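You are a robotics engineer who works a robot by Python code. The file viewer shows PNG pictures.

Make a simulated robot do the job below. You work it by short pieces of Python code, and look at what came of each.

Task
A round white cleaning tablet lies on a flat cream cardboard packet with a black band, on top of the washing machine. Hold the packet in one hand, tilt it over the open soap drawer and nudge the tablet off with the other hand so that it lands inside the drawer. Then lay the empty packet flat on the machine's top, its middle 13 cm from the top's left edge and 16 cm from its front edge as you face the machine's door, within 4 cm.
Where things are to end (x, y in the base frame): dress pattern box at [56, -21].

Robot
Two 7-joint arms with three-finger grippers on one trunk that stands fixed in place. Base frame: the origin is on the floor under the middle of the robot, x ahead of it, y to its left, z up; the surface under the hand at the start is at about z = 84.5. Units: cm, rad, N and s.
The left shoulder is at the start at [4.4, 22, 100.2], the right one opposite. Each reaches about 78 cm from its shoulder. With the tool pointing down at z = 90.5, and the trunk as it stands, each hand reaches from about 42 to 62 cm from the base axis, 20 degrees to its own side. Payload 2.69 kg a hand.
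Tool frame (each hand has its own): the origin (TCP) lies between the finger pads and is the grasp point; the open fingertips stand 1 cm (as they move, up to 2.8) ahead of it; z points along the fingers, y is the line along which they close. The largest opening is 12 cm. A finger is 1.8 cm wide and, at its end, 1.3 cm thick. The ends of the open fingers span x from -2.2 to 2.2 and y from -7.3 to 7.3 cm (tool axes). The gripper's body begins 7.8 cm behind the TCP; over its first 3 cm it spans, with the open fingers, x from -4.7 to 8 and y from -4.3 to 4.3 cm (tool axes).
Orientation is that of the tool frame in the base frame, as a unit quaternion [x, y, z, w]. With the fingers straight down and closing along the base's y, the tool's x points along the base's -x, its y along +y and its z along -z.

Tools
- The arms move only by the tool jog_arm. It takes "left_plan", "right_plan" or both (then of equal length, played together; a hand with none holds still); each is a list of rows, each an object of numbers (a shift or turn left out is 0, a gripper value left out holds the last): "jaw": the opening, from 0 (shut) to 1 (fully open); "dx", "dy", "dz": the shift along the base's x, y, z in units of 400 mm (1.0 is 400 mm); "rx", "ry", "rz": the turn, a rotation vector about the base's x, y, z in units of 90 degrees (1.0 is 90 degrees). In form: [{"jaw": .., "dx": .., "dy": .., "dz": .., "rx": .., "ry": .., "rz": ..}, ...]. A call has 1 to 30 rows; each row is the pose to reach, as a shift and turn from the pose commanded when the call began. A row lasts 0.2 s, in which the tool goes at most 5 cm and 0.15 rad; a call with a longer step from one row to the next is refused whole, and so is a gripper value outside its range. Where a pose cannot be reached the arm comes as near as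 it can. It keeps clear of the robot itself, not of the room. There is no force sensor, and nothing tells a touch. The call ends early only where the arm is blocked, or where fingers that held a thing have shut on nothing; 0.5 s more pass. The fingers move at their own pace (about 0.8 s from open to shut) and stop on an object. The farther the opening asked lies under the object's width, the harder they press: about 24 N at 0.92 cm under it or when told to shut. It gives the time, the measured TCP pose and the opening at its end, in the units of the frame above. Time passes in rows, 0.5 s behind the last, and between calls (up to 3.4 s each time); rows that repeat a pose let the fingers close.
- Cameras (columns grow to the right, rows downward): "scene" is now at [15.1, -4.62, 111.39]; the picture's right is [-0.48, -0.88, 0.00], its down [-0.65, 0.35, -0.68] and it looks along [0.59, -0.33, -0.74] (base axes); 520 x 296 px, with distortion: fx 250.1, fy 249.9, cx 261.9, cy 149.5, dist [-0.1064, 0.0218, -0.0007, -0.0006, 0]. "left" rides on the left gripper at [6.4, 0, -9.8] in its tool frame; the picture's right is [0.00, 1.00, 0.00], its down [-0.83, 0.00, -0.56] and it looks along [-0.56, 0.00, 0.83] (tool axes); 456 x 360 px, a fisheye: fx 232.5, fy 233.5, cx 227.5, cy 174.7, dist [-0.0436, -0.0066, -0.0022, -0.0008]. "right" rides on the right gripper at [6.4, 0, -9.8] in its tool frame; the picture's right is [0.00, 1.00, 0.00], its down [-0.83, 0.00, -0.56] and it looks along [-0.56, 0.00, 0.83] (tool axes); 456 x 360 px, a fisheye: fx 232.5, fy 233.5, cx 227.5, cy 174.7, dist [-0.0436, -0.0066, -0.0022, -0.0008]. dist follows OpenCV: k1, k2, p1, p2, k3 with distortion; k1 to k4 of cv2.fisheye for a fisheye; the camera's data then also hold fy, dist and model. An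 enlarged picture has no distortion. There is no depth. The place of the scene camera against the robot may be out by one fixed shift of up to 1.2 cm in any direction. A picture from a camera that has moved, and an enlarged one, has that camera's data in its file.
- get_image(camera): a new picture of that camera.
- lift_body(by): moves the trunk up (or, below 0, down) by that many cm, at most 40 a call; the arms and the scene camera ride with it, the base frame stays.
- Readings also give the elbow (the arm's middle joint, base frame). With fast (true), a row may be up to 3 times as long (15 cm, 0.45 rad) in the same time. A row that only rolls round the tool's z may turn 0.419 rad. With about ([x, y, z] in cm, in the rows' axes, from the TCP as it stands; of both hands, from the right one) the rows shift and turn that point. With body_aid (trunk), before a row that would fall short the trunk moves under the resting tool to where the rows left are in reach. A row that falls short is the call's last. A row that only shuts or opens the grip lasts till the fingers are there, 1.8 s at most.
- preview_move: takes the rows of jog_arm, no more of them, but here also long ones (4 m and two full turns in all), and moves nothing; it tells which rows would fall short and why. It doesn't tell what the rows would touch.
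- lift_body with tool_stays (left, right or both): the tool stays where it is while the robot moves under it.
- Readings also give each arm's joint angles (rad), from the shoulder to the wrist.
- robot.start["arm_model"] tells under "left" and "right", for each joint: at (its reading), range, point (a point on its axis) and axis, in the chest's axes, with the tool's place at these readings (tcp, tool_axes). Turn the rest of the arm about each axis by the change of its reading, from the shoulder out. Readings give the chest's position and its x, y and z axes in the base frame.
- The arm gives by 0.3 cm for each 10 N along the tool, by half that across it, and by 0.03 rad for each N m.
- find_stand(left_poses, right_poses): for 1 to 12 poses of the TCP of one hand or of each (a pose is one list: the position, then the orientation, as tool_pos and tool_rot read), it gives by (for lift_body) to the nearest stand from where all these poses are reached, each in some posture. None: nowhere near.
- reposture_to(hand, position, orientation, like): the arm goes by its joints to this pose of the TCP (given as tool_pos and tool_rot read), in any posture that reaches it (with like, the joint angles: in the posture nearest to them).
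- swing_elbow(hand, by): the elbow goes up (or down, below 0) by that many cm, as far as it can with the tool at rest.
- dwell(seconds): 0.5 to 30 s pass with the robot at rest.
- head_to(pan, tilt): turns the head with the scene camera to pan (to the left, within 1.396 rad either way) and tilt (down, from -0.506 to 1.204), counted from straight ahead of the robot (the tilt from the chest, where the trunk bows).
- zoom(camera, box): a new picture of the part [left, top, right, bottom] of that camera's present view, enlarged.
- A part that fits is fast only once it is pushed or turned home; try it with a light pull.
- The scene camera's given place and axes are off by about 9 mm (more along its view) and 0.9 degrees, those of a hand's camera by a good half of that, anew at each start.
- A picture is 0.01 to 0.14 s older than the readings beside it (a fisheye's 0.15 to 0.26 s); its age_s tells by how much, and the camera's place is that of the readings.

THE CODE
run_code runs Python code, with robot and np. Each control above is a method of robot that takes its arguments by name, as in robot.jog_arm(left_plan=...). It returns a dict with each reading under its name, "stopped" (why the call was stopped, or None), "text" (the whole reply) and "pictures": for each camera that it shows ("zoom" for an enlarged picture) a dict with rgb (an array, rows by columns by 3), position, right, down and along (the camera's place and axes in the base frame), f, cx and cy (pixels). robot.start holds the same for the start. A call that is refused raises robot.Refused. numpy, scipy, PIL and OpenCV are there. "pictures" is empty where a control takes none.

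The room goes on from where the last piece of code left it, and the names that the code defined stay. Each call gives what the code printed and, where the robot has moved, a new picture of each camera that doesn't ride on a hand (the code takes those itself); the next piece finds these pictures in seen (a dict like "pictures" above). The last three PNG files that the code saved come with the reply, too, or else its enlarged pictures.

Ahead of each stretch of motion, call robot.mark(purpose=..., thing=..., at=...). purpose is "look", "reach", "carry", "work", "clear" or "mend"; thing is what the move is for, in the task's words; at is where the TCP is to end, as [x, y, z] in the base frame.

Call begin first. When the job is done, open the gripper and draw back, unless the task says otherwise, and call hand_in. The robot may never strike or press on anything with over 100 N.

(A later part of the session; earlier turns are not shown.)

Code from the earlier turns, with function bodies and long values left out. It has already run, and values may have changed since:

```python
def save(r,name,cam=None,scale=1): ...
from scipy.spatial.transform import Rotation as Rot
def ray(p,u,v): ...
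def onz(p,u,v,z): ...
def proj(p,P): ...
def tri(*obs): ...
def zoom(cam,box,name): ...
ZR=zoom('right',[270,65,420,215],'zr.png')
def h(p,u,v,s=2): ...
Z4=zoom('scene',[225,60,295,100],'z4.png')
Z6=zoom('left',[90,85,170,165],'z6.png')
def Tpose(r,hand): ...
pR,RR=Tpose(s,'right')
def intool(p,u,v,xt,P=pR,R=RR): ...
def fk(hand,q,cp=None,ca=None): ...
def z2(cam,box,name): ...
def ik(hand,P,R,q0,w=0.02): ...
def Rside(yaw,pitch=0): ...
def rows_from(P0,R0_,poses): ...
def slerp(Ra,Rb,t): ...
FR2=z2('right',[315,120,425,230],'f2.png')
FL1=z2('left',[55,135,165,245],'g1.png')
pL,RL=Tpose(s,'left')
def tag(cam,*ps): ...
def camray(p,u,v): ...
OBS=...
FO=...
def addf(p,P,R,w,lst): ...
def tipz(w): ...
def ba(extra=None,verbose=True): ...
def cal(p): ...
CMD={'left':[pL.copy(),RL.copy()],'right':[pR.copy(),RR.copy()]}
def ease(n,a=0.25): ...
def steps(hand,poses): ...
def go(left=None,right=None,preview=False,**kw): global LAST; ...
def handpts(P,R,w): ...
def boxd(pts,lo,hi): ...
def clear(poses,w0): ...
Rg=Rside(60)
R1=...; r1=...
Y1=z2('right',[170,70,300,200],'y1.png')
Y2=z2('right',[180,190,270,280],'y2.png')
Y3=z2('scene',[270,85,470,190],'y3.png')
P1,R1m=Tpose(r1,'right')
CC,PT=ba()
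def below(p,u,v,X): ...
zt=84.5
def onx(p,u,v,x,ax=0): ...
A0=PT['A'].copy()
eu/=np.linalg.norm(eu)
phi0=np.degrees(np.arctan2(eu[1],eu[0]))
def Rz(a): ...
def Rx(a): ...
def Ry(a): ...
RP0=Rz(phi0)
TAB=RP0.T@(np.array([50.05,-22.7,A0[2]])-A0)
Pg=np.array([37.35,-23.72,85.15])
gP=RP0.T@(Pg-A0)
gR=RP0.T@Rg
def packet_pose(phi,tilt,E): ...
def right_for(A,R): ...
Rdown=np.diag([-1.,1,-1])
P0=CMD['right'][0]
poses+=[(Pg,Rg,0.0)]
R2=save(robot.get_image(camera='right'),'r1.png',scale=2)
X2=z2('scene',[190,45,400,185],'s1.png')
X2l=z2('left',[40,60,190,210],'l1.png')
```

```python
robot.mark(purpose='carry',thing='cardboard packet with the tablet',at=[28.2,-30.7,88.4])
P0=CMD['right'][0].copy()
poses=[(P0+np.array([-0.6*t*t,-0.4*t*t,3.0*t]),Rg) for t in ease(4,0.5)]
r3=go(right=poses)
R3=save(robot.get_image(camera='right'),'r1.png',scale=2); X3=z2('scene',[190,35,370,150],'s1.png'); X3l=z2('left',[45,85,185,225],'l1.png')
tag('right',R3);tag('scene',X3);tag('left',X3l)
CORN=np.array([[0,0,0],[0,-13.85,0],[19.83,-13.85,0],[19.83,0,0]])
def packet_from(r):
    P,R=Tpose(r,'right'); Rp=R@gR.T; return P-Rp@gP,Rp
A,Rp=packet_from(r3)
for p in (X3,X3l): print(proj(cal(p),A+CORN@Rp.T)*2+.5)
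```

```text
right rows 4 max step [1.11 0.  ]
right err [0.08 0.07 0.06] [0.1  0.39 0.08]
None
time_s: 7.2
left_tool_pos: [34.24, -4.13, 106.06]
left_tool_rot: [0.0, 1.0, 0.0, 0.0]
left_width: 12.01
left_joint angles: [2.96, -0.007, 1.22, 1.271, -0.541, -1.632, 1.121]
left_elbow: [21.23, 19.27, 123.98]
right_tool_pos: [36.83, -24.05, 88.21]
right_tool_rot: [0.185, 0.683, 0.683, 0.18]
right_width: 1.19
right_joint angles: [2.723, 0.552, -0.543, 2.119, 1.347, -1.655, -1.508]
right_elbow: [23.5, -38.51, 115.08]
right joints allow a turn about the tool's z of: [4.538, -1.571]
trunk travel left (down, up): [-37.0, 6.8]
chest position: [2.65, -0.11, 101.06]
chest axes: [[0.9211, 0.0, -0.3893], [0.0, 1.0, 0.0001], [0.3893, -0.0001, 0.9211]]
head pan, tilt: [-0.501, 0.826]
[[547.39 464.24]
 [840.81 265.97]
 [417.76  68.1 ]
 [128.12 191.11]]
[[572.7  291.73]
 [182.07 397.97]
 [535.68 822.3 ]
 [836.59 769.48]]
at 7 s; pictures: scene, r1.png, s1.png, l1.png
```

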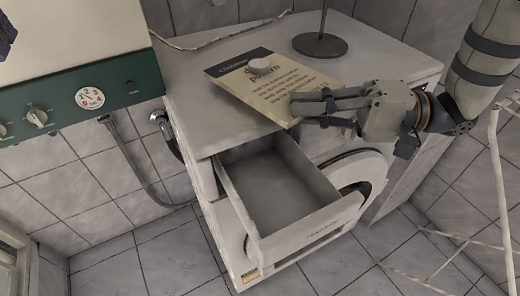

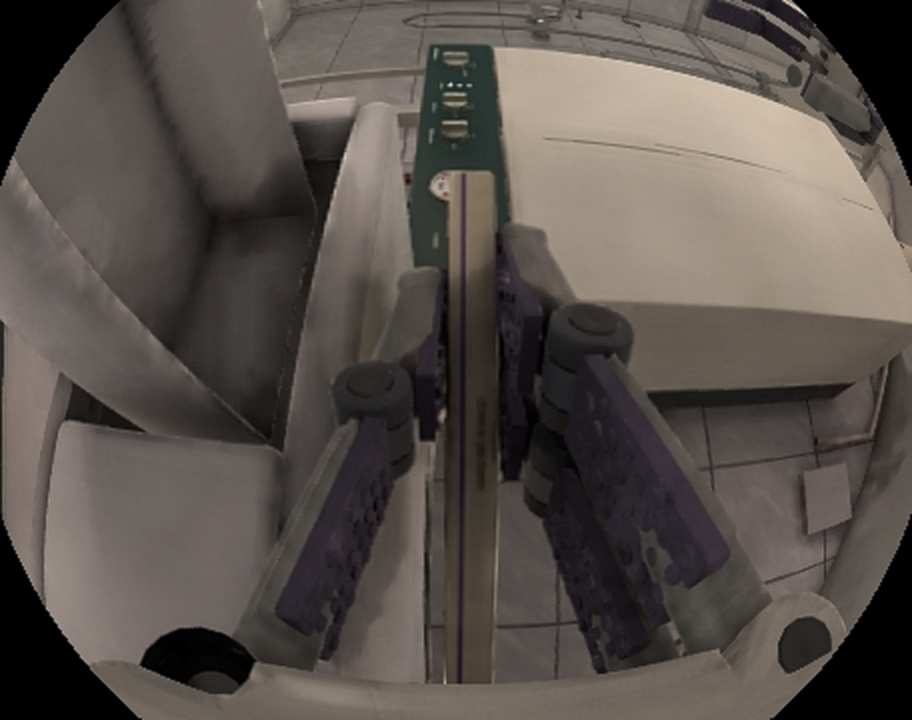

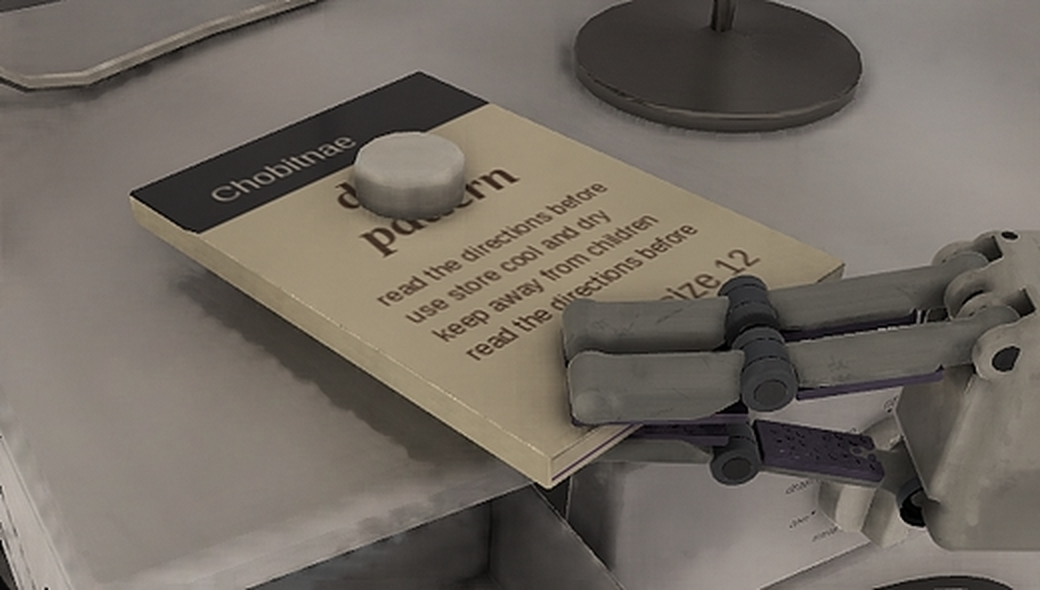

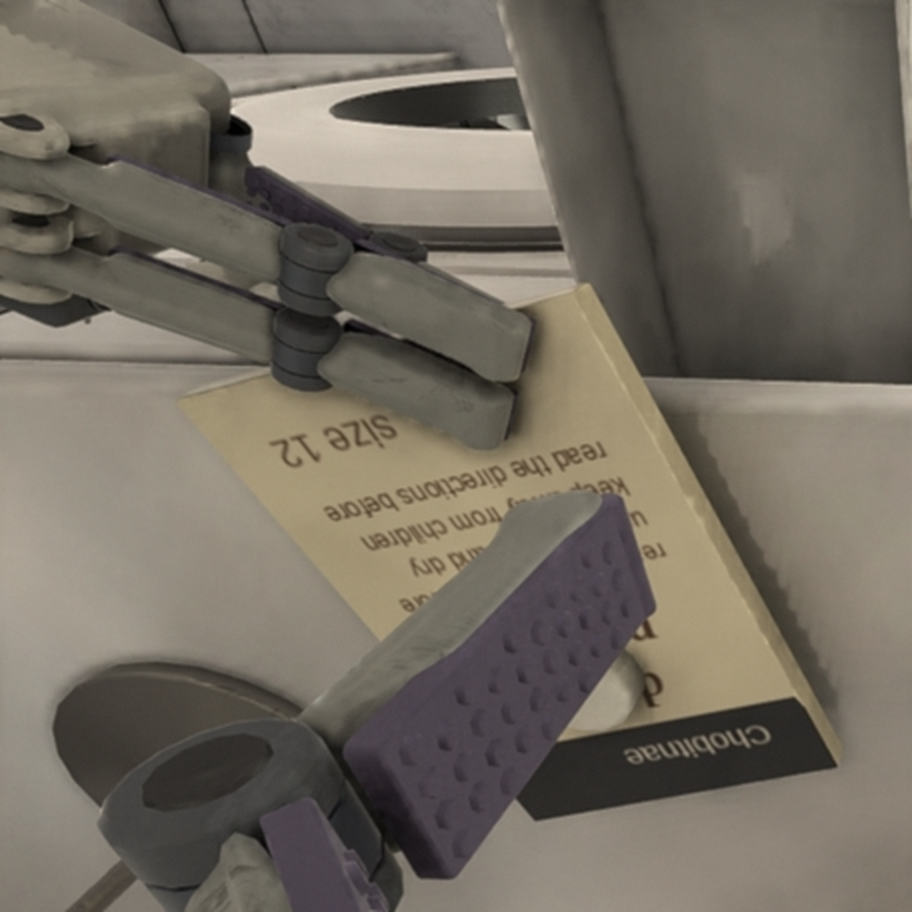

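```python
PHI=42; TILT=14; LEAN=21
dh=Rz(PHI)@[0,1,0]; E1=np.array([33.2,-17.2,87.0])-2.3*dh
Pc,Rc=CMD['right']; Rp0=Rc@gR.T; Ac=Pc-Rp0@gP; E0=Ac+Rp0@[TAB[0],0,0]
def sm(x): x=np.clip(x,0,1); return x*x*(3-2*x)
def left_for(A,R,y,z,u=None):
    Rl=R@Rx(-LEAN)@Rdown; tip=A+R@[TAB[0] if u is None else u,y,z]; return tip-2.7*Rl[:,2],Rl
N=16; rp=[];lp=[]
A1,RP1=packet_pose(PHI,TILT,E1); Ph,Rh=left_for(A1,RP1,-10.9,3.3)
Pl0,Rl0=CMD['left']
for i in range(1,N+1):
    a=sm(i/12); b=sm((i-8)/8); c=sm((i-2)/14)
    E=E0+(E1-E0)*a; E[2]=E0[2]+(E1[2]-E0[2])*b
    rp.append(right_for(*packet_pose(phi0+(PHI-phi0)*a,TILT*b,E)))
    ctrl=np.array([38.5,-19,103.]); lp.append(((1-c)**2*Pl0+2*c*(1-c)*ctrl+c*c*Ph,slerp(Rl0,Rh,c),1-sm(i/12)))
print(clear(rp,1.2)); print(clear(lp,12))
go(left=lp,right=rp,preview=True)
rp2=[rp[-1]]*6; lp2=[left_for(A1,RP1,y,0.7) for y in np.linspace(-11.1,-2,6)]
go(left=lp+lp2,right=rp+rp2,preview=True)
print(rp[-1][0],lp[-1][0],lp2[-1][0])
print('drawer floor',tri(h(cal(R2),247,219),h(cal(X2),200,512)), onx(*h(cal(R2),247,219),-11,1),onx(*h(cal(R2),172,0),-10.8,1))
```

```text
{'machine': 1.9, 'panel': 4.2, 'drawer': 5.2, 'rack': 2.8, 'boiler': 23.7, 'mirror': 15.3, 'knob': 3.2}
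{'machine': 7.6, 'panel': 16.4, 'drawer': 12.2, 'rack': 35.8, 'boiler': 18.0, 'mirror': 12.7, 'knob': 14.2}
left rows 16 max step [2.69 0.1 ]
right rows 16 max step [1.33 0.06]
every row is in reach
left rows 22 max step [2.69 0.1 ]
right rows 22 max step [1.33 0.06]
every row is in reach
[ 28.61 -30.9   87.69] [ 40.25 -25.02  95.05] [ 34.89 -19.07  90.37]
drawer floor (array([ 45.54, -11.68,  73.13]), [0.27, 0.27]) [ 45.98 -11.    72.54] [ 31.41 -10.8   73.1 ]
at 7 s; pictures: scene
```

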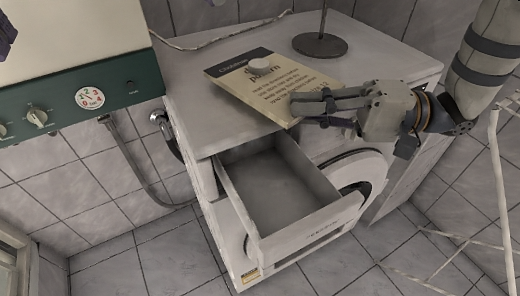

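```python
r4=go(left=lp,right=rp)
L4=save(robot.get_image(camera='left'),'l1.png',scale=2); X4=z2('scene',[170,50,420,250],'s1.png'); R4=save(robot.get_image(camera='right'),'r1.png',scale=2)
tag('right',R4);tag('scene',X4);tag('left',L4)
A,Rp=packet_from(r4)
for p in (X4,L4): print(proj(cal(p),A+np.r_[CORN,[TAB+[0,0,1.4]]]@Rp.T)*2+.5)
```

```text
left rows 16 max step [2.69 0.1 ]
right rows 16 max step [1.33 0.06]
left err [-0.14 -0.23 -0.09] [-0.04 -0.23 -0.18]
right err [ 0.12 -0.11  0.01] [ 0.02 -0.05  0.01]
None
time_s: 10.7
left_tool_pos: [40.11, -25.25, 94.96]
left_tool_rot: [-0.34, 0.891, -0.282, 0.109]
left_width: 0.0
left_joint angles: [2.67, -0.323, 1.288, 1.279, -1.19, -0.864, 2.335]
left_elbow: [25.41, 10.31, 116.71]
right_tool_pos: [28.73, -31.01, 87.7]
right_tool_rot: [-0.048, 0.765, 0.639, 0.07]
right_width: 1.19
right_joint angles: [2.773, 0.618, -0.7, 1.796, 0.756, -1.782, -1.564]
right_elbow: [21.7, -40.22, 115.13]
left joints allow a turn about the tool's z of: [5.411, -0.873]
right joints allow a turn about the tool's z of: [4.712, -1.571]
trunk travel left (down, up): [-37.0, 6.8]
chest position: [2.64, -0.11, 101.08]
chest axes: [[0.9213, 0.0, -0.3889], [0.0, 1.0, 0.0001], [0.3889, -0.0001, 0.9213]]
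head pan, tilt: [-0.501, 0.826]
[[762.19 323.27]
 [784.74 100.48]
 [432.07  43.27]
 [351.09 229.27]
 [520.2  135.57]]
[[809.67 -18.84]
 [406.63 -64.81]
 [422.09 398.5 ]
 [716.43 466.62]
 [591.21 302.76]]
at 11 s; pictures: scene, l1.png, s1.png, r1.png
```

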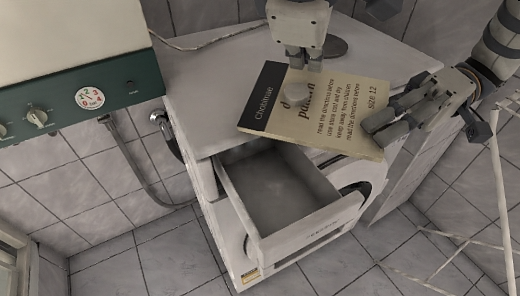

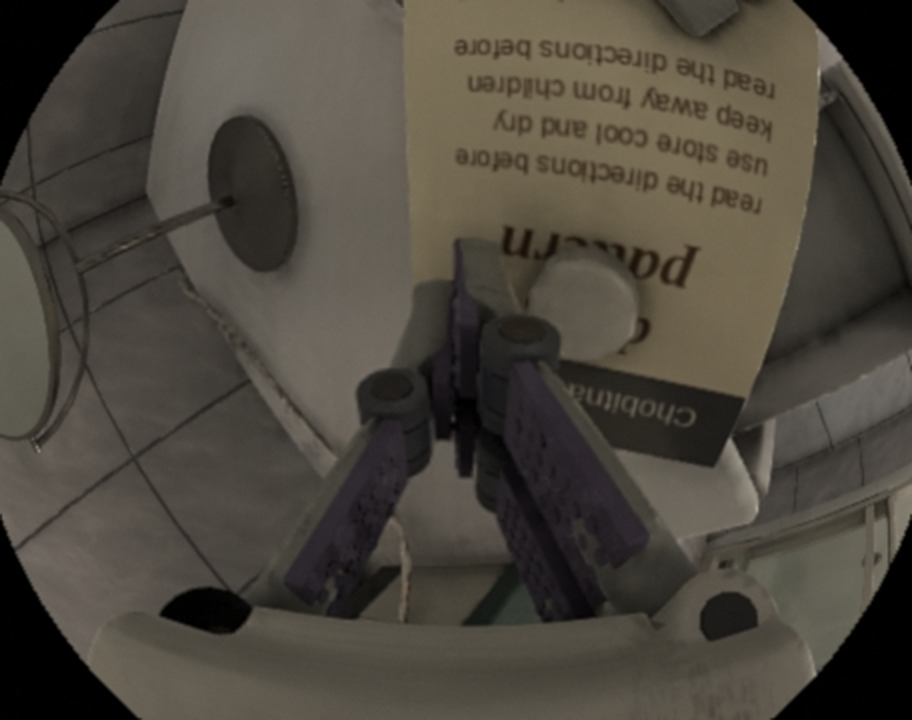

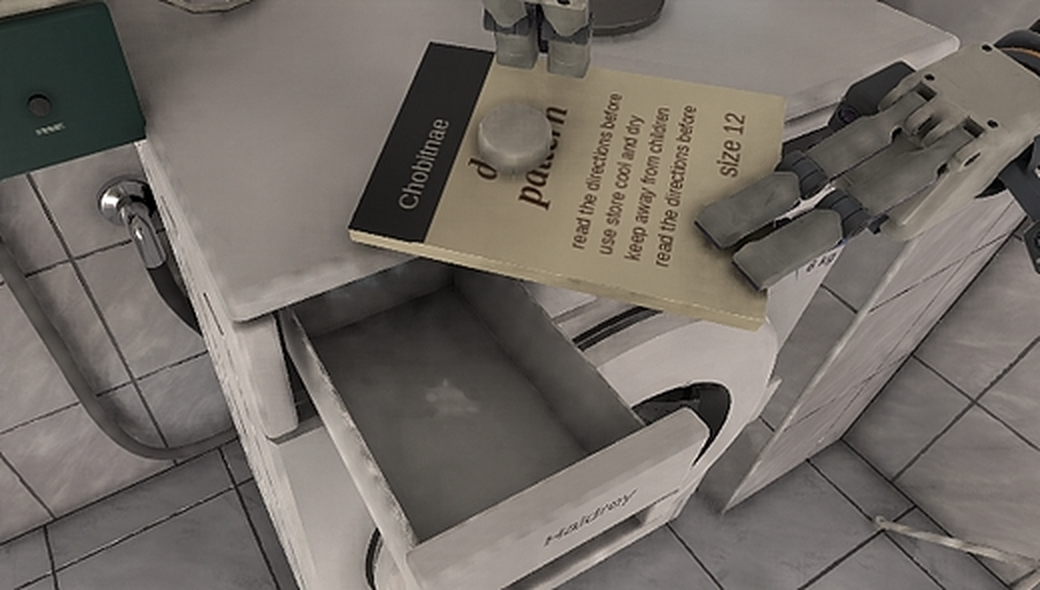

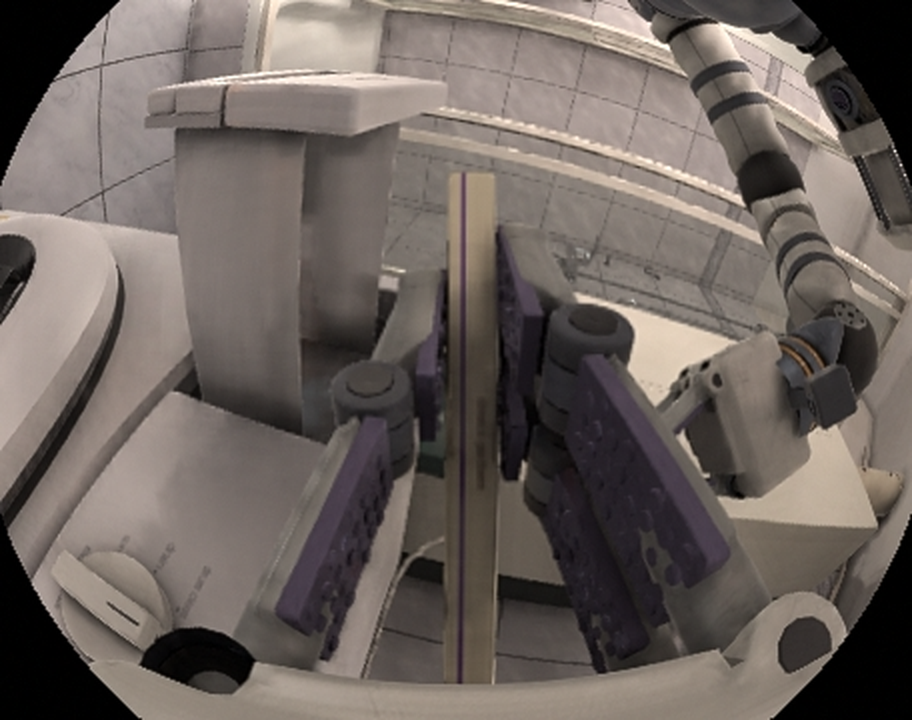

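```python
rp=[];lp=[]
for y,z in((-11.0,2.4),(-11.05,1.3),(-10.8,0.7)):
    rp.append(right_for(A1,RP1)); lp.append(left_for(A1,RP1,y,z,13.1))
n=11
for i,t in enumerate(ease(n,0.15)):
    A_,R_=packet_pose(PHI,TILT+6.5*sm((i-1)/7),E1)
    rp.append(right_for(A_,R_))
    Rl=RP1@Rx(-LEAN)@Rdown; tip=A_+R_@[13.1,-10.8+(10.8-2.2)*t,0.65]
    lp.append((tip-2.7*Rl[:,2],Rl))
t=go(left=lp,right=rp,preview=True)
if 'every row' in t:
    robot.mark(purpose='work',thing='cleaning tablet',at=[float(round(v,1)) for v in lp[-1][0]])
    r5=go(left=lp,right=rp)
    L5=save(robot.get_image(camera='left'),'l1.png',scale=2); X5=z2('scene',[170,50,420,250],'s1.png')
    tag('scene',X5);tag('left',L5)
```

```text
left rows 14 max step [1.1 0. ]
right rows 14 max step [0.12 0.02]
every row is in reach
left rows 14 max step [1.1 0. ]
right rows 14 max step [0.12 0.02]
left err [-0.21 -0.22  0.04] [ 0.01 -0.05 -0.1 ]
right err [ 0.1  -0.06  0.08] [ 0.07  0.16 -0.27]
None
time_s: 13.8
left_tool_pos: [34.93, -19.15, 90.63]
left_tool_rot: [-0.341, 0.891, -0.281, 0.108]
left_width: 0.0
left_joint angles: [2.709, -0.138, 1.271, 1.789, -1.492, -0.763, 2.756]
left_elbow: [25.8, 15.38, 118.9]
right_tool_pos: [28.64, -30.87, 88.31]
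right_tool_rot: [-0.072, 0.788, 0.604, 0.097]
right_width: 1.19
right_joint angles: [2.843, 0.576, -0.744, 1.848, 0.754, -1.717, -1.621]
right_elbow: [20.94, -39.57, 116.98]
left joints allow a turn about the tool's z of: [5.76, -0.349]
right joints allow a turn about the tool's z of: [4.887, -1.396]
trunk travel left (down, up): [-37.0, 6.8]
chest position: [2.56, -0.06, 101.08]
chest axes: [[0.9223, 0.0, -0.3866], [0.0, 1.0, 0.0], [0.3866, 0.0, 0.9223]]
head pan, tilt: [-0.501, 0.826]
at 14 s; pictures: scene, l1.png, s1.png
```

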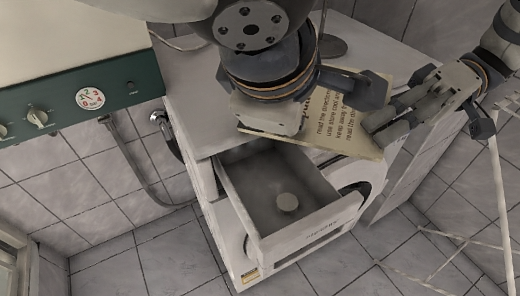

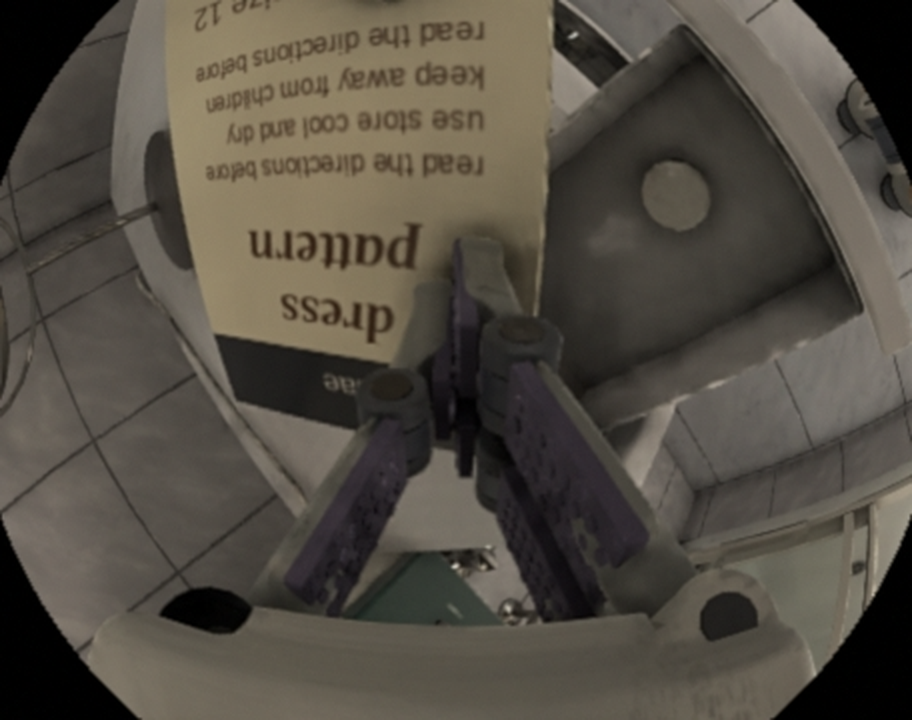

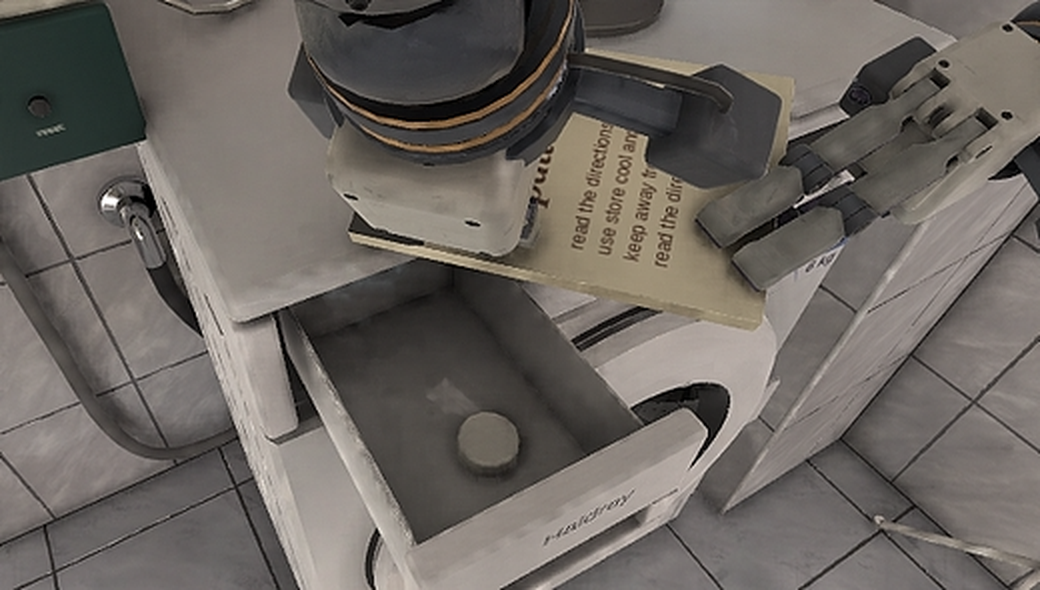

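```python
print('tablet',tri(h(cal(X5),489,438),h(cal(L5),676,196)))
for u,v in((238,486),(160,477),(110,487),(80,508),(74,553)): print(intool(*h(cal(Y1),u,v),0.8,P1,R1m))
Pset=np.array([37.3,-23.6,85.08]); Aset=Pset-RP0@gP; Eset=Aset+RP0@[TAB[0],0,0]
Rpush=RP0@Rx(-35)@Rdown
Pl0,Rl0=CMD['left']; Pw=np.array([34.3,-20.5,96.5])
N=16; rp=[];lp=[]
for i in range(1,N+1):
    a=sm((i-1)/11); b=sm(i/9); c=sm((i-10)/6)
    E=E1+(Eset-E1)*a; E[2]=E1[2]+0.5*b+(Eset[2]-E1[2]-0.5)*c
    rp.append(right_for(*packet_pose(PHI+(phi0-PHI)*a,20.5*(1-b),E)))
    d=sm(i/9); P=Pl0+(Pw-Pl0)*d; P[2]=Pl0[2]+(Pw[2]-Pl0[2])*sm(i/6)
    lp.append((P,slerp(Rl0,Rpush,d)))
print(clear(rp,1.2)); print(min(np.linalg.norm(handpts(*a[:2],0)[:,None]-handpts(*b[:2],1.2)[None],axis=2).min() for a,b in zip(lp,rp)))
t=go(left=lp,right=rp,preview=True)
if 'every row' in t:
    robot.mark(purpose='carry',thing='empty cardboard packet',at=[float(v) for v in Pset])
    r6=go(left=lp,right=rp)
    L6=save(robot.get_image(camera='left'),'l1.png',scale=2); X6=z2('scene',[170,30,420,230],'s1.png'); R6=save(robot.get_image(camera='right'),'r1.png',scale=2)
    tag('scene',X6);tag('left',L6);tag('right',R6)
```

```text
tablet (array([ 31.95, -18.37,  75.24]), [0.04, 0.04])
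[ 0.8  -1.82  2.89]
[ 0.8  -2.52  3.07]
[ 0.8  -2.93  2.84]
[ 0.8 -3.1  2.4]
[ 0.8  -2.99  1.55]
{'machine': -0.1, 'panel': 1.3, 'drawer': 2.1, 'rack': 3.9, 'boiler': 22.7, 'mirror': 14.7, 'knob': 0.4}
4.742412158771439
left rows 16 max step [1.45 0.08]
right rows 16 max step [1.55 0.09]
every row is in reach
left rows 16 max step [1.45 0.08]
right rows 16 max step [1.55 0.09]
left err [ 0.01 -0.16  0.09] [0.17 0.05 0.05]
right err [-0.04 -0.02  0.09] [ 0.23 -0.06  0.18]
None
time_s: 17.3
left_tool_pos: [34.31, -20.66, 96.59]
left_tool_rot: [-0.115, 0.947, -0.297, 0.036]
left_width: 0.0
left_joint angles: [2.524, -0.021, 1.506, 1.607, -1.204, -0.899, 1.899]
left_elbow: [28.79, 18.48, 115.18]
right_tool_pos: [37.26, -23.62, 85.17]
right_tool_rot: [0.182, 0.682, 0.685, 0.182]
right_width: 1.19
right_joint angles: [2.639, 0.675, -0.417, 2.059, 1.316, -1.543, -1.545]
right_elbow: [23.16, -40.8, 112.21]
left joints allow a turn about the tool's z of: [4.887, -1.571]
right joints allow a turn about the tool's z of: [4.538, -1.745]
trunk travel left (down, up): [-37.0, 6.8]
chest position: [2.58, -0.06, 101.07]
chest axes: [[0.9216, 0.0, -0.3882], [0.0, 1.0, 0.0001], [0.3882, -0.0001, 0.9216]]
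head pan, tilt: [-0.501, 0.826]
at 17 s; pictures: scene, l1.png, s1.png, r1.png
```

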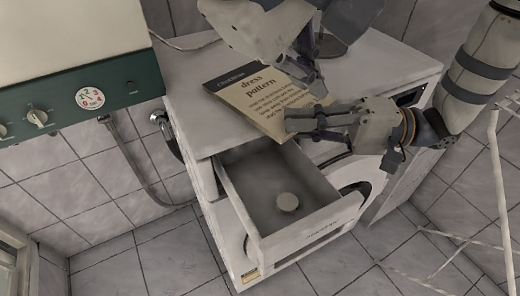

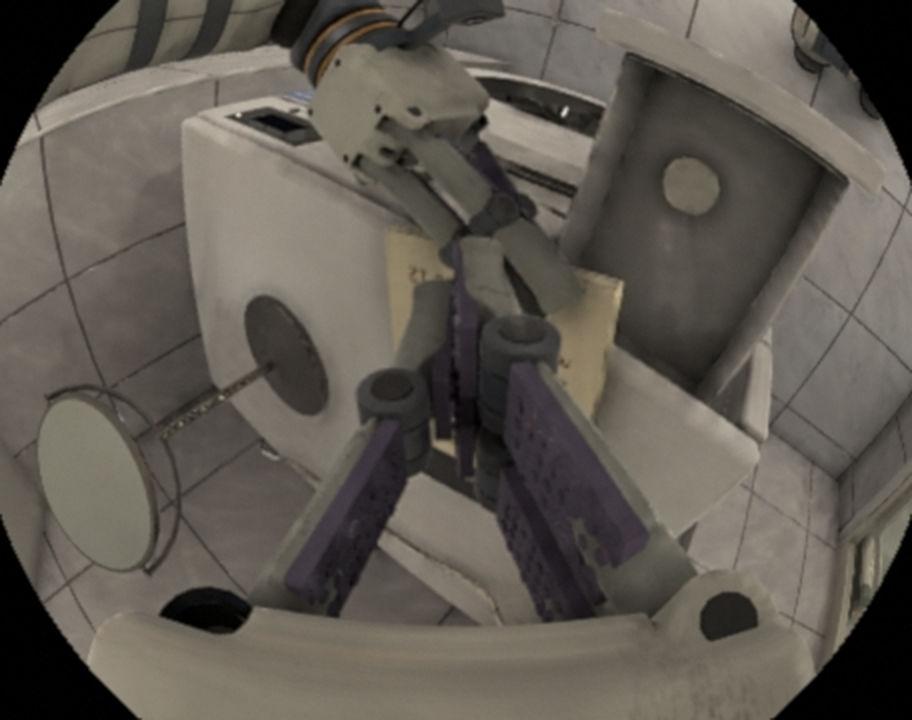

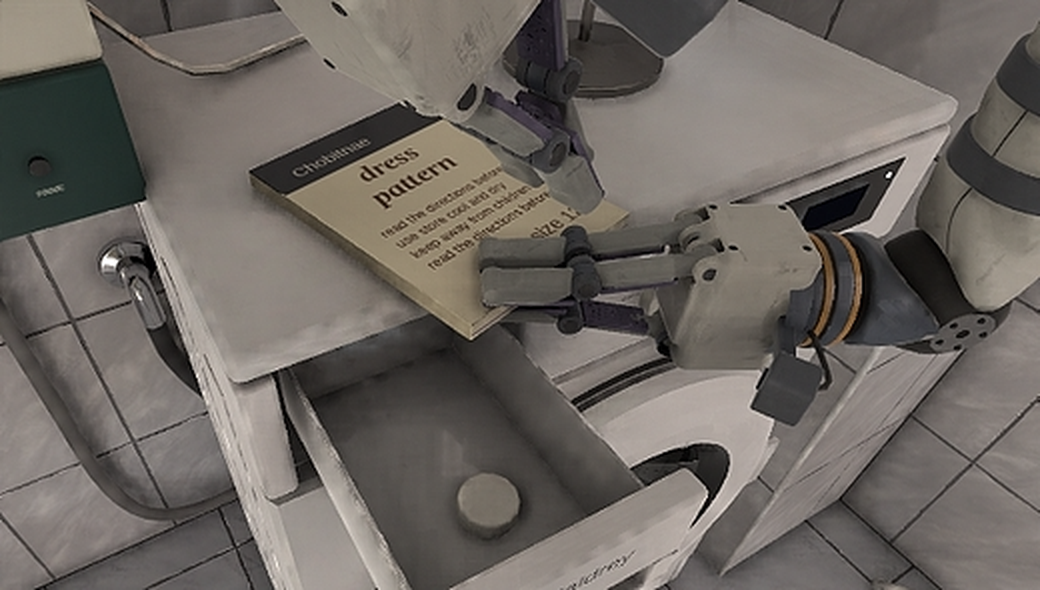

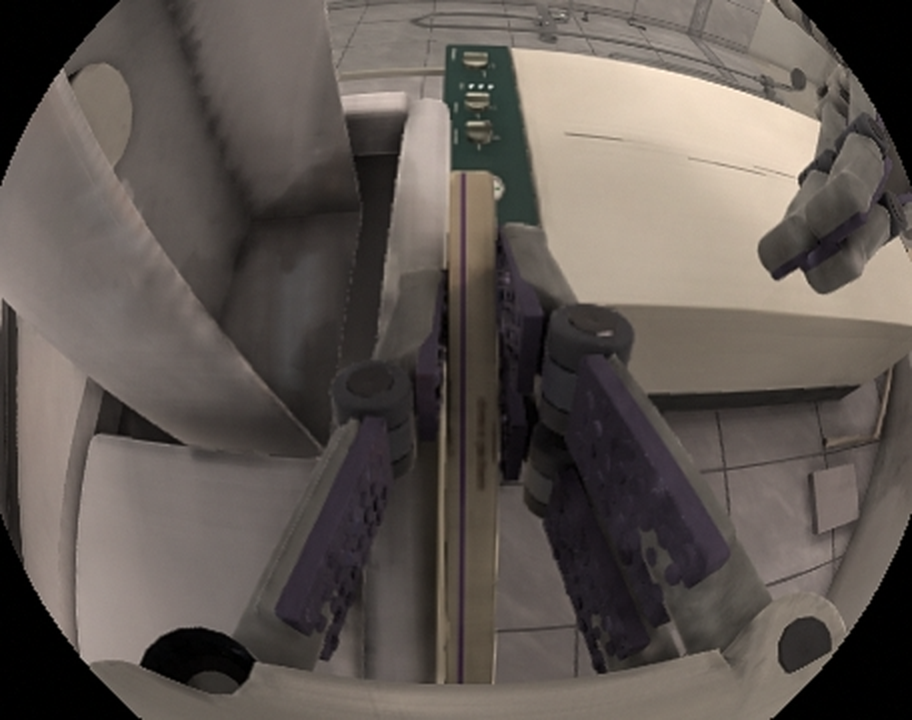

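```python
P0=CMD['right'][0].copy(); Pend=np.array([31.5,-42,98.]); Rend=slerp(Rg,RR,0.6)
c1=P0+np.array([-7,-8,-0.3]); c2=np.array([30,-37,88.])
MID=Aset+RP0@[0,-6.93,0]; ux=RP0[:,0]
def push_pose(d,z=87.62):
    P=MID+ux*d-Rpush@[-2.2,0.65,2.4]; P[2]=z; return P,Rpush
Pl0=CMD['left'][0].copy(); Pl1=push_pose(-1.2)[0]
rp=[(P0,Rg,0.26)]; lp=[(Pl0,Rpush)]
N=14
for i in range(1,N+1):
    t=ease(12,0.3)[min(i,12)-1]
    P=(1-t)**3*P0+3*t*(1-t)**2*c1+3*t*t*(1-t)*c2+t**3*Pend
    rp.append((P,slerp(Rg,Rend,np.clip((t-0.2)/0.8,0,1)),0.26+0.74*sm((t-0.5)/0.5)))
    d=sm((i-5)/9); P=Pl0+(Pl1-Pl0)*sm((i-5)/7); P[2]=Pl0[2]+(Pl1[2]-Pl0[2])*d; lp.append((P,Rpush))
print(clear(rp[2:],3),clear(lp,0)); print(np.round([np.linalg.norm(handpts(*a[:2],0)[:,None]-handpts(*b[:2],12*b[2])[None],axis=2).min() for a,b in zip(lp,rp)],1))
go(left=lp+[push_pose(d) for d in (3,6,9.2)],right=rp+[rp[-1]]*3,preview=True)
print(Pl1,push_pose(9.1)[0])
```

```text
{'machine': 1.6, 'panel': 3.3, 'drawer': 2.1, 'rack': 3.2, 'boiler': 25.3, 'mirror': 16.2, 'knob': 0.3} {'machine': 3.1, 'panel': 6.8, 'drawer': 4.8, 'rack': 32.5, 'boiler': 21.6, 'mirror': 17.5, 'knob': 8.9}
[ 5.6  5.6  6.   6.2  7.   7.9  8.6  8.3  8.   9.2  9.3  9.3  9.8 10.1 10.2]
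left rows 18 max step [4.2 0. ]
right rows 18 max step [2.79 0.13]
every row is in reach
[ 34.07 -25.69  87.62] [ 44.07 -23.23  87.62]
at 17 s; pictures: scene
```

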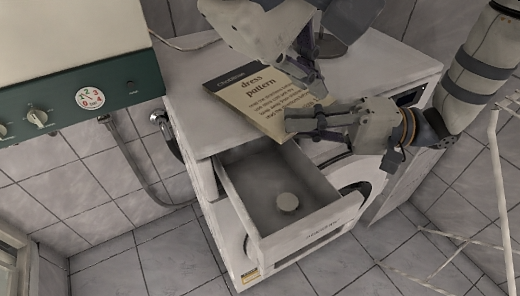

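```python
Pl1=push_pose(-1.2,87.45)[0]; lp=[(Pl0,Rpush)]
for i in range(1,N+1):
    d=sm((i-5)/9); P=Pl0+(Pl1-Pl0)*sm((i-5)/7); P[2]=Pl0[2]+(Pl1[2]-Pl0[2])*d; lp.append((P,Rpush))
robot.mark(purpose='clear',thing='empty cardboard packet',at=[float(v) for v in Pend])
r7=go(left=lp,right=rp)
L7=save(robot.get_image(camera='left'),'l1.png',scale=2); X7=z2('scene',[170,30,420,230],'s1.png'); R7=save(robot.get_image(camera='right'),'r1.png',scale=2)
tag('scene',X7);tag('left',L7);tag('right',R7)
for p in (X7,R7): print(proj(cal(p),Aset+CORN@RP0.T)*2+.5)
```

```text
left rows 15 max step [1.81 0.  ]
right rows 15 max step [2.79 0.13]
left err [-0.13 -0.04  0.06] [0.17 0.05 0.05]
right err [ 0.05 -0.02  0.05] [ 0.02  0.04 -0.03]
None
time_s: 21.3
left_tool_pos: [33.94, -25.73, 87.51]
left_tool_rot: [-0.115, 0.947, -0.297, 0.036]
left_width: 0.0
left_joint angles: [2.403, -0.223, 1.353, 1.511, -1.367, -0.733, 2.005]
left_elbow: [29.87, 12.71, 111.4]
right_tool_pos: [31.55, -42.02, 98.05]
right_tool_rot: [0.081, 0.947, 0.301, 0.081]
right_width: 11.92
right_joint angles: [2.927, 0.141, -1.246, 1.644, 0.869, -1.775, -1.274]
right_elbow: [21.45, -28.62, 122.99]
left joints allow a turn about the tool's z of: [4.887, -1.047]
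right joints allow a turn about the tool's z of: [4.363, -1.745]
trunk travel left (down, up): [-37.0, 6.8]
chest position: [2.58, -0.05, 101.09]
chest axes: [[0.9218, 0.0, -0.3876], [0.0, 1.0, 0.0], [0.3876, 0.0, 0.9218]]
head pan, tilt: [-0.501, 0.826]
[[469.71 329.19]
 [628.1  216.95]
 [406.04 100.85]
 [250.42 172.52]]
[[627.04 152.01]
 [487.12 252.61]
 [536.12 409.17]
 [632.13 319.8 ]]
at 21 s; pictures: scene, l1.png, s1.png, r1.png
```

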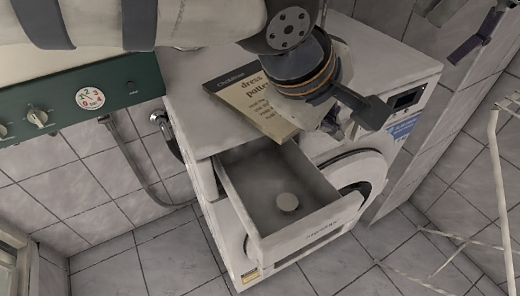

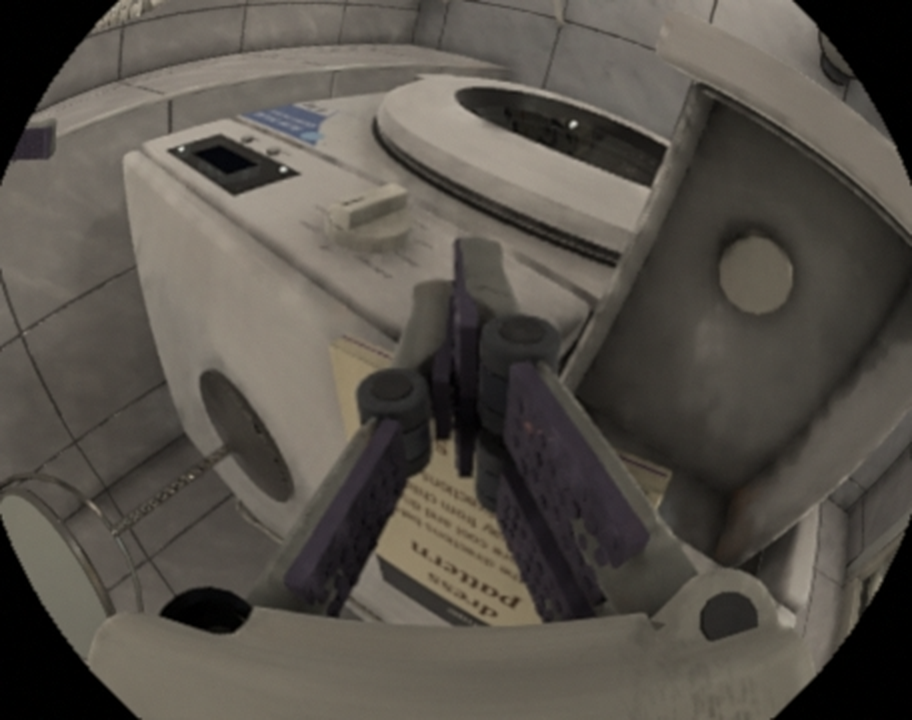

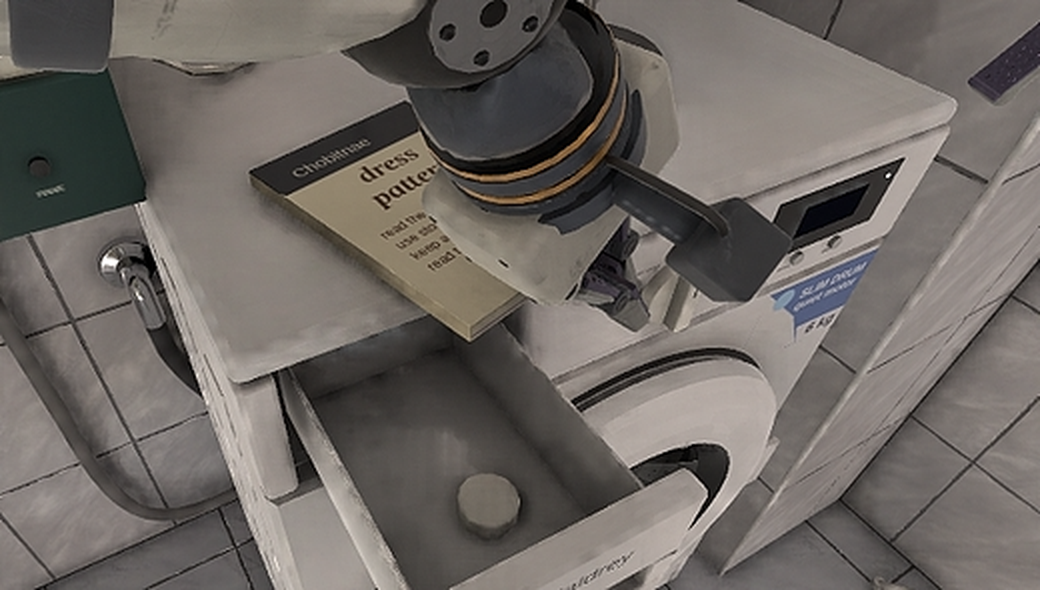

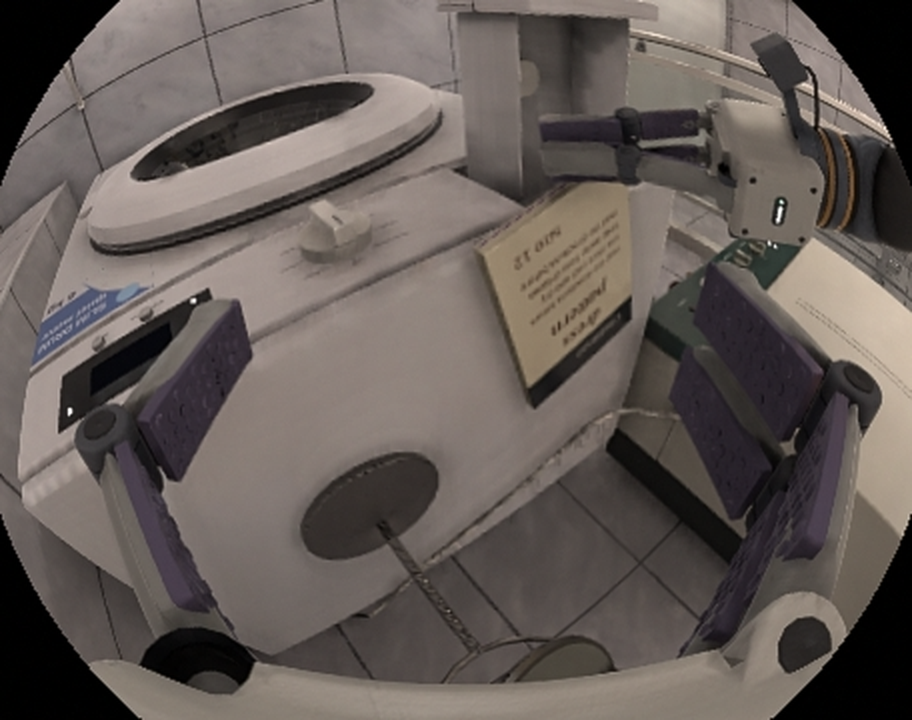

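```python
C0=Aset+RP0@[9.92,-6.93,0]; dist=float((np.array([56,-21,0])-C0)@ux); print(C0,dist,C0+ux*dist)
lp=[push_pose(-1.2+(dist+0.1+1.2)*t,87.45) for t in ease(9,0.3)]
robot.mark(purpose='work',thing='empty cardboard packet',at=[float(round(v,1)) for v in lp[-1][0]])
r8=go(left=lp)
L8=save(robot.get_image(camera='left'),'l1.png',scale=2); X8=z2('scene',[150,20,400,190],'s1.png'); R8=z2('right',[220,95,350,225],'r1.png')
tag('scene',X8);tag('left',L8);tag('right',R8)
for p in (X8,R8): print(proj(cal(p),Aset+ux*dist+CORN@RP0.T)*2+.5)
```

```text
[ 47.21 -23.33  85.58] 9.094952103361507 [ 56.04 -21.16  85.58]
left rows 9 max step [1.48 0.  ]
left err [-0.24 -0.09  0.03] [ 0.15  0.23 -0.13]
None
time_s: 23.4
left_tool_pos: [43.93, -23.3, 87.48]
left_tool_rot: [-0.114, 0.947, -0.297, 0.034]
left_width: 0.0
left_joint angles: [2.246, -0.171, 1.391, 1.19, -1.222, -0.859, 1.553]
left_elbow: [31.9, 14.44, 107.55]
right_tool_pos: [31.55, -42.01, 98.01]
right_tool_rot: [0.081, 0.947, 0.301, 0.081]
right_width: 11.92
right_joint angles: [2.93, 0.14, -1.246, 1.644, 0.867, -1.777, -1.274]
right_elbow: [21.65, -28.7, 122.82]
left joints allow a turn about the tool's z of: [4.538, -2.094]
trunk travel left (down, up): [-37.0, 6.8]
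chest position: [2.54, 0.06, 100.91]
chest axes: [[0.9209, 0.0, -0.3899], [0.0, 1.0, 0.0], [0.3899, 0.0, 0.9209]]
head pan, tilt: [-0.501, 0.826]
[[398.62 324.62]
 [587.19 217.69]
 [367.89 103.33]
 [188.13 174.53]]
[[616.19 219.94]
 [227.75 542.01]
 [328.81 864.2 ]
 [598.11 622.02]]
at 23 s; pictures: scene, l1.png, s1.png, r1.png
```

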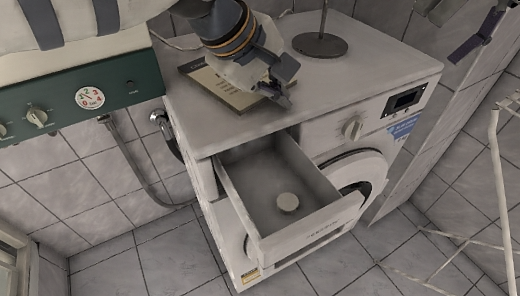

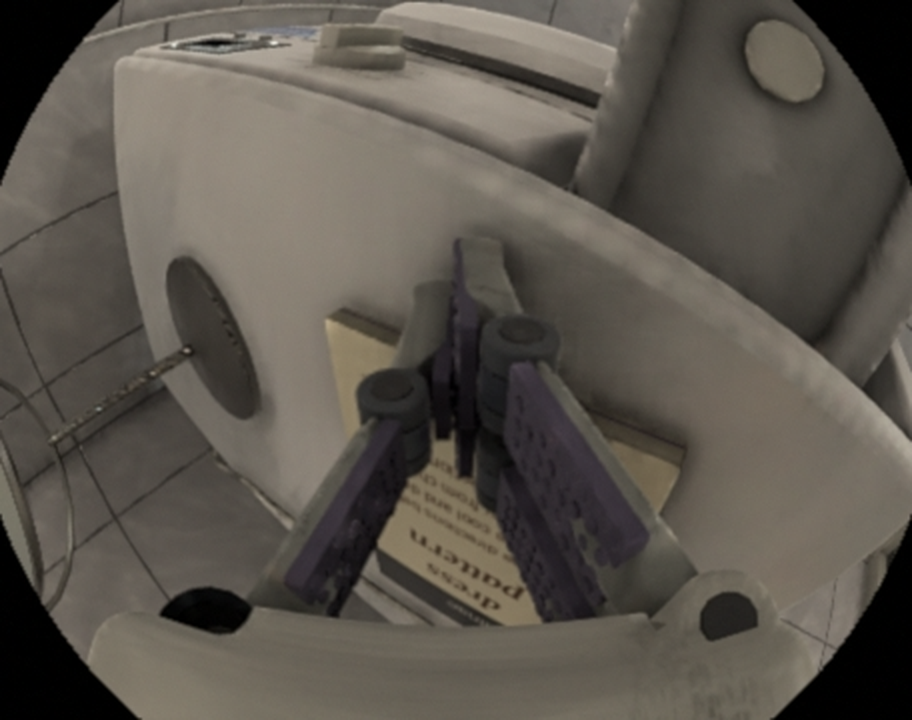

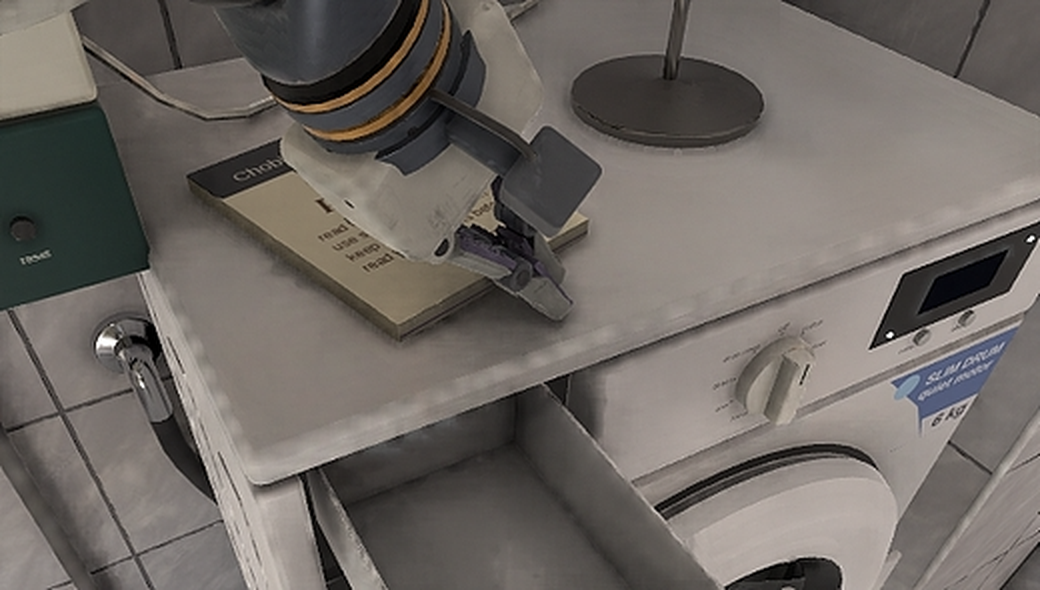

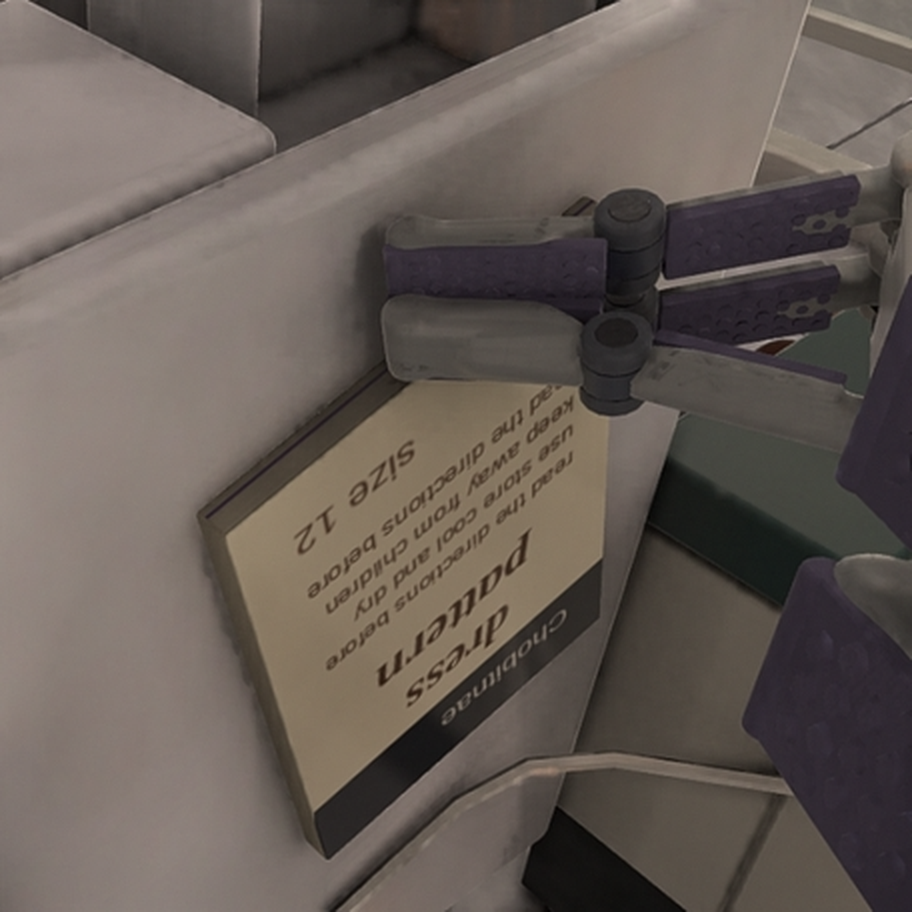

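```python
P0,R0l=CMD['left']; P0=P0.copy(); Pe=np.array([35.,-5,103]); c1=P0+np.array([-5,0,6.]); Re=slerp(R0l,RL,0.7)
lp=[]
for t in ease(10,0.35):
    lp.append(((1-t)**2*P0+2*t*(1-t)*c1+t*t*Pe,slerp(R0l,Re,t),sm((t-0.3)/0.65)))
print(clear(lp,0))
t=go(left=lp,preview=True)
if 'every row' in t:
    robot.mark(purpose='clear',thing='empty cardboard packet',at=[float(v) for v in Pe])
    r9=go(left=lp)
    X9=z2('scene',[150,20,350,140],'s1.png'); L9=save(robot.get_image(camera='left'),'l1.png',scale=2); S9=save(robot.get_image(camera='scene'),'s0.png',scale=3)
    tag('scene',X9,S9);tag('left',L9)
    print(proj(cal(X9),Aset+ux*dist+CORN@RP0.T)*2+.5)
```

```text
{'machine': 0.4, 'panel': 13.4, 'drawer': 5.1, 'rack': 38.2, 'boiler': 12.9, 'mirror': 11.6, 'knob': 11.3}
left rows 10 max step [4.32 0.06]
every row is in reach
left rows 10 max step [4.32 0.06]
left err [-0.17 -0.08 -0.06] [ 0.   -0.02  0.12]
None
time_s: 25.9
left_tool_pos: [34.83, -5.08, 102.94]
left_tool_rot: [-0.036, 0.995, -0.091, 0.012]
left_width: 11.99
left_joint angles: [2.649, 0.173, 1.583, 1.494, -0.904, -1.552, 1.452]
left_elbow: [27.18, 24.39, 118.45]
right_tool_pos: [31.42, -41.97, 97.85]
right_tool_rot: [0.081, 0.947, 0.301, 0.081]
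right_width: 11.92
right_joint angles: [2.93, 0.141, -1.246, 1.644, 0.867, -1.777, -1.274]
right_elbow: [21.65, -28.7, 122.82]
left joints allow a turn about the tool's z of: [4.538, -1.745]
trunk travel left (down, up): [-37.0, 6.8]
chest position: [2.55, 0.05, 100.92]
chest axes: [[0.9209, 0.0001, -0.3897], [0.0, 1.0, 0.0001], [0.3897, -0.0001, 0.9209]]
head pan, tilt: [-0.501, 0.826]
[[475.61 453.78]
 [743.9  301.59]
 [431.9  138.84]
 [176.17 240.17]]
at 26 s; pictures: scene, s1.png, l1.png, s0.png
```

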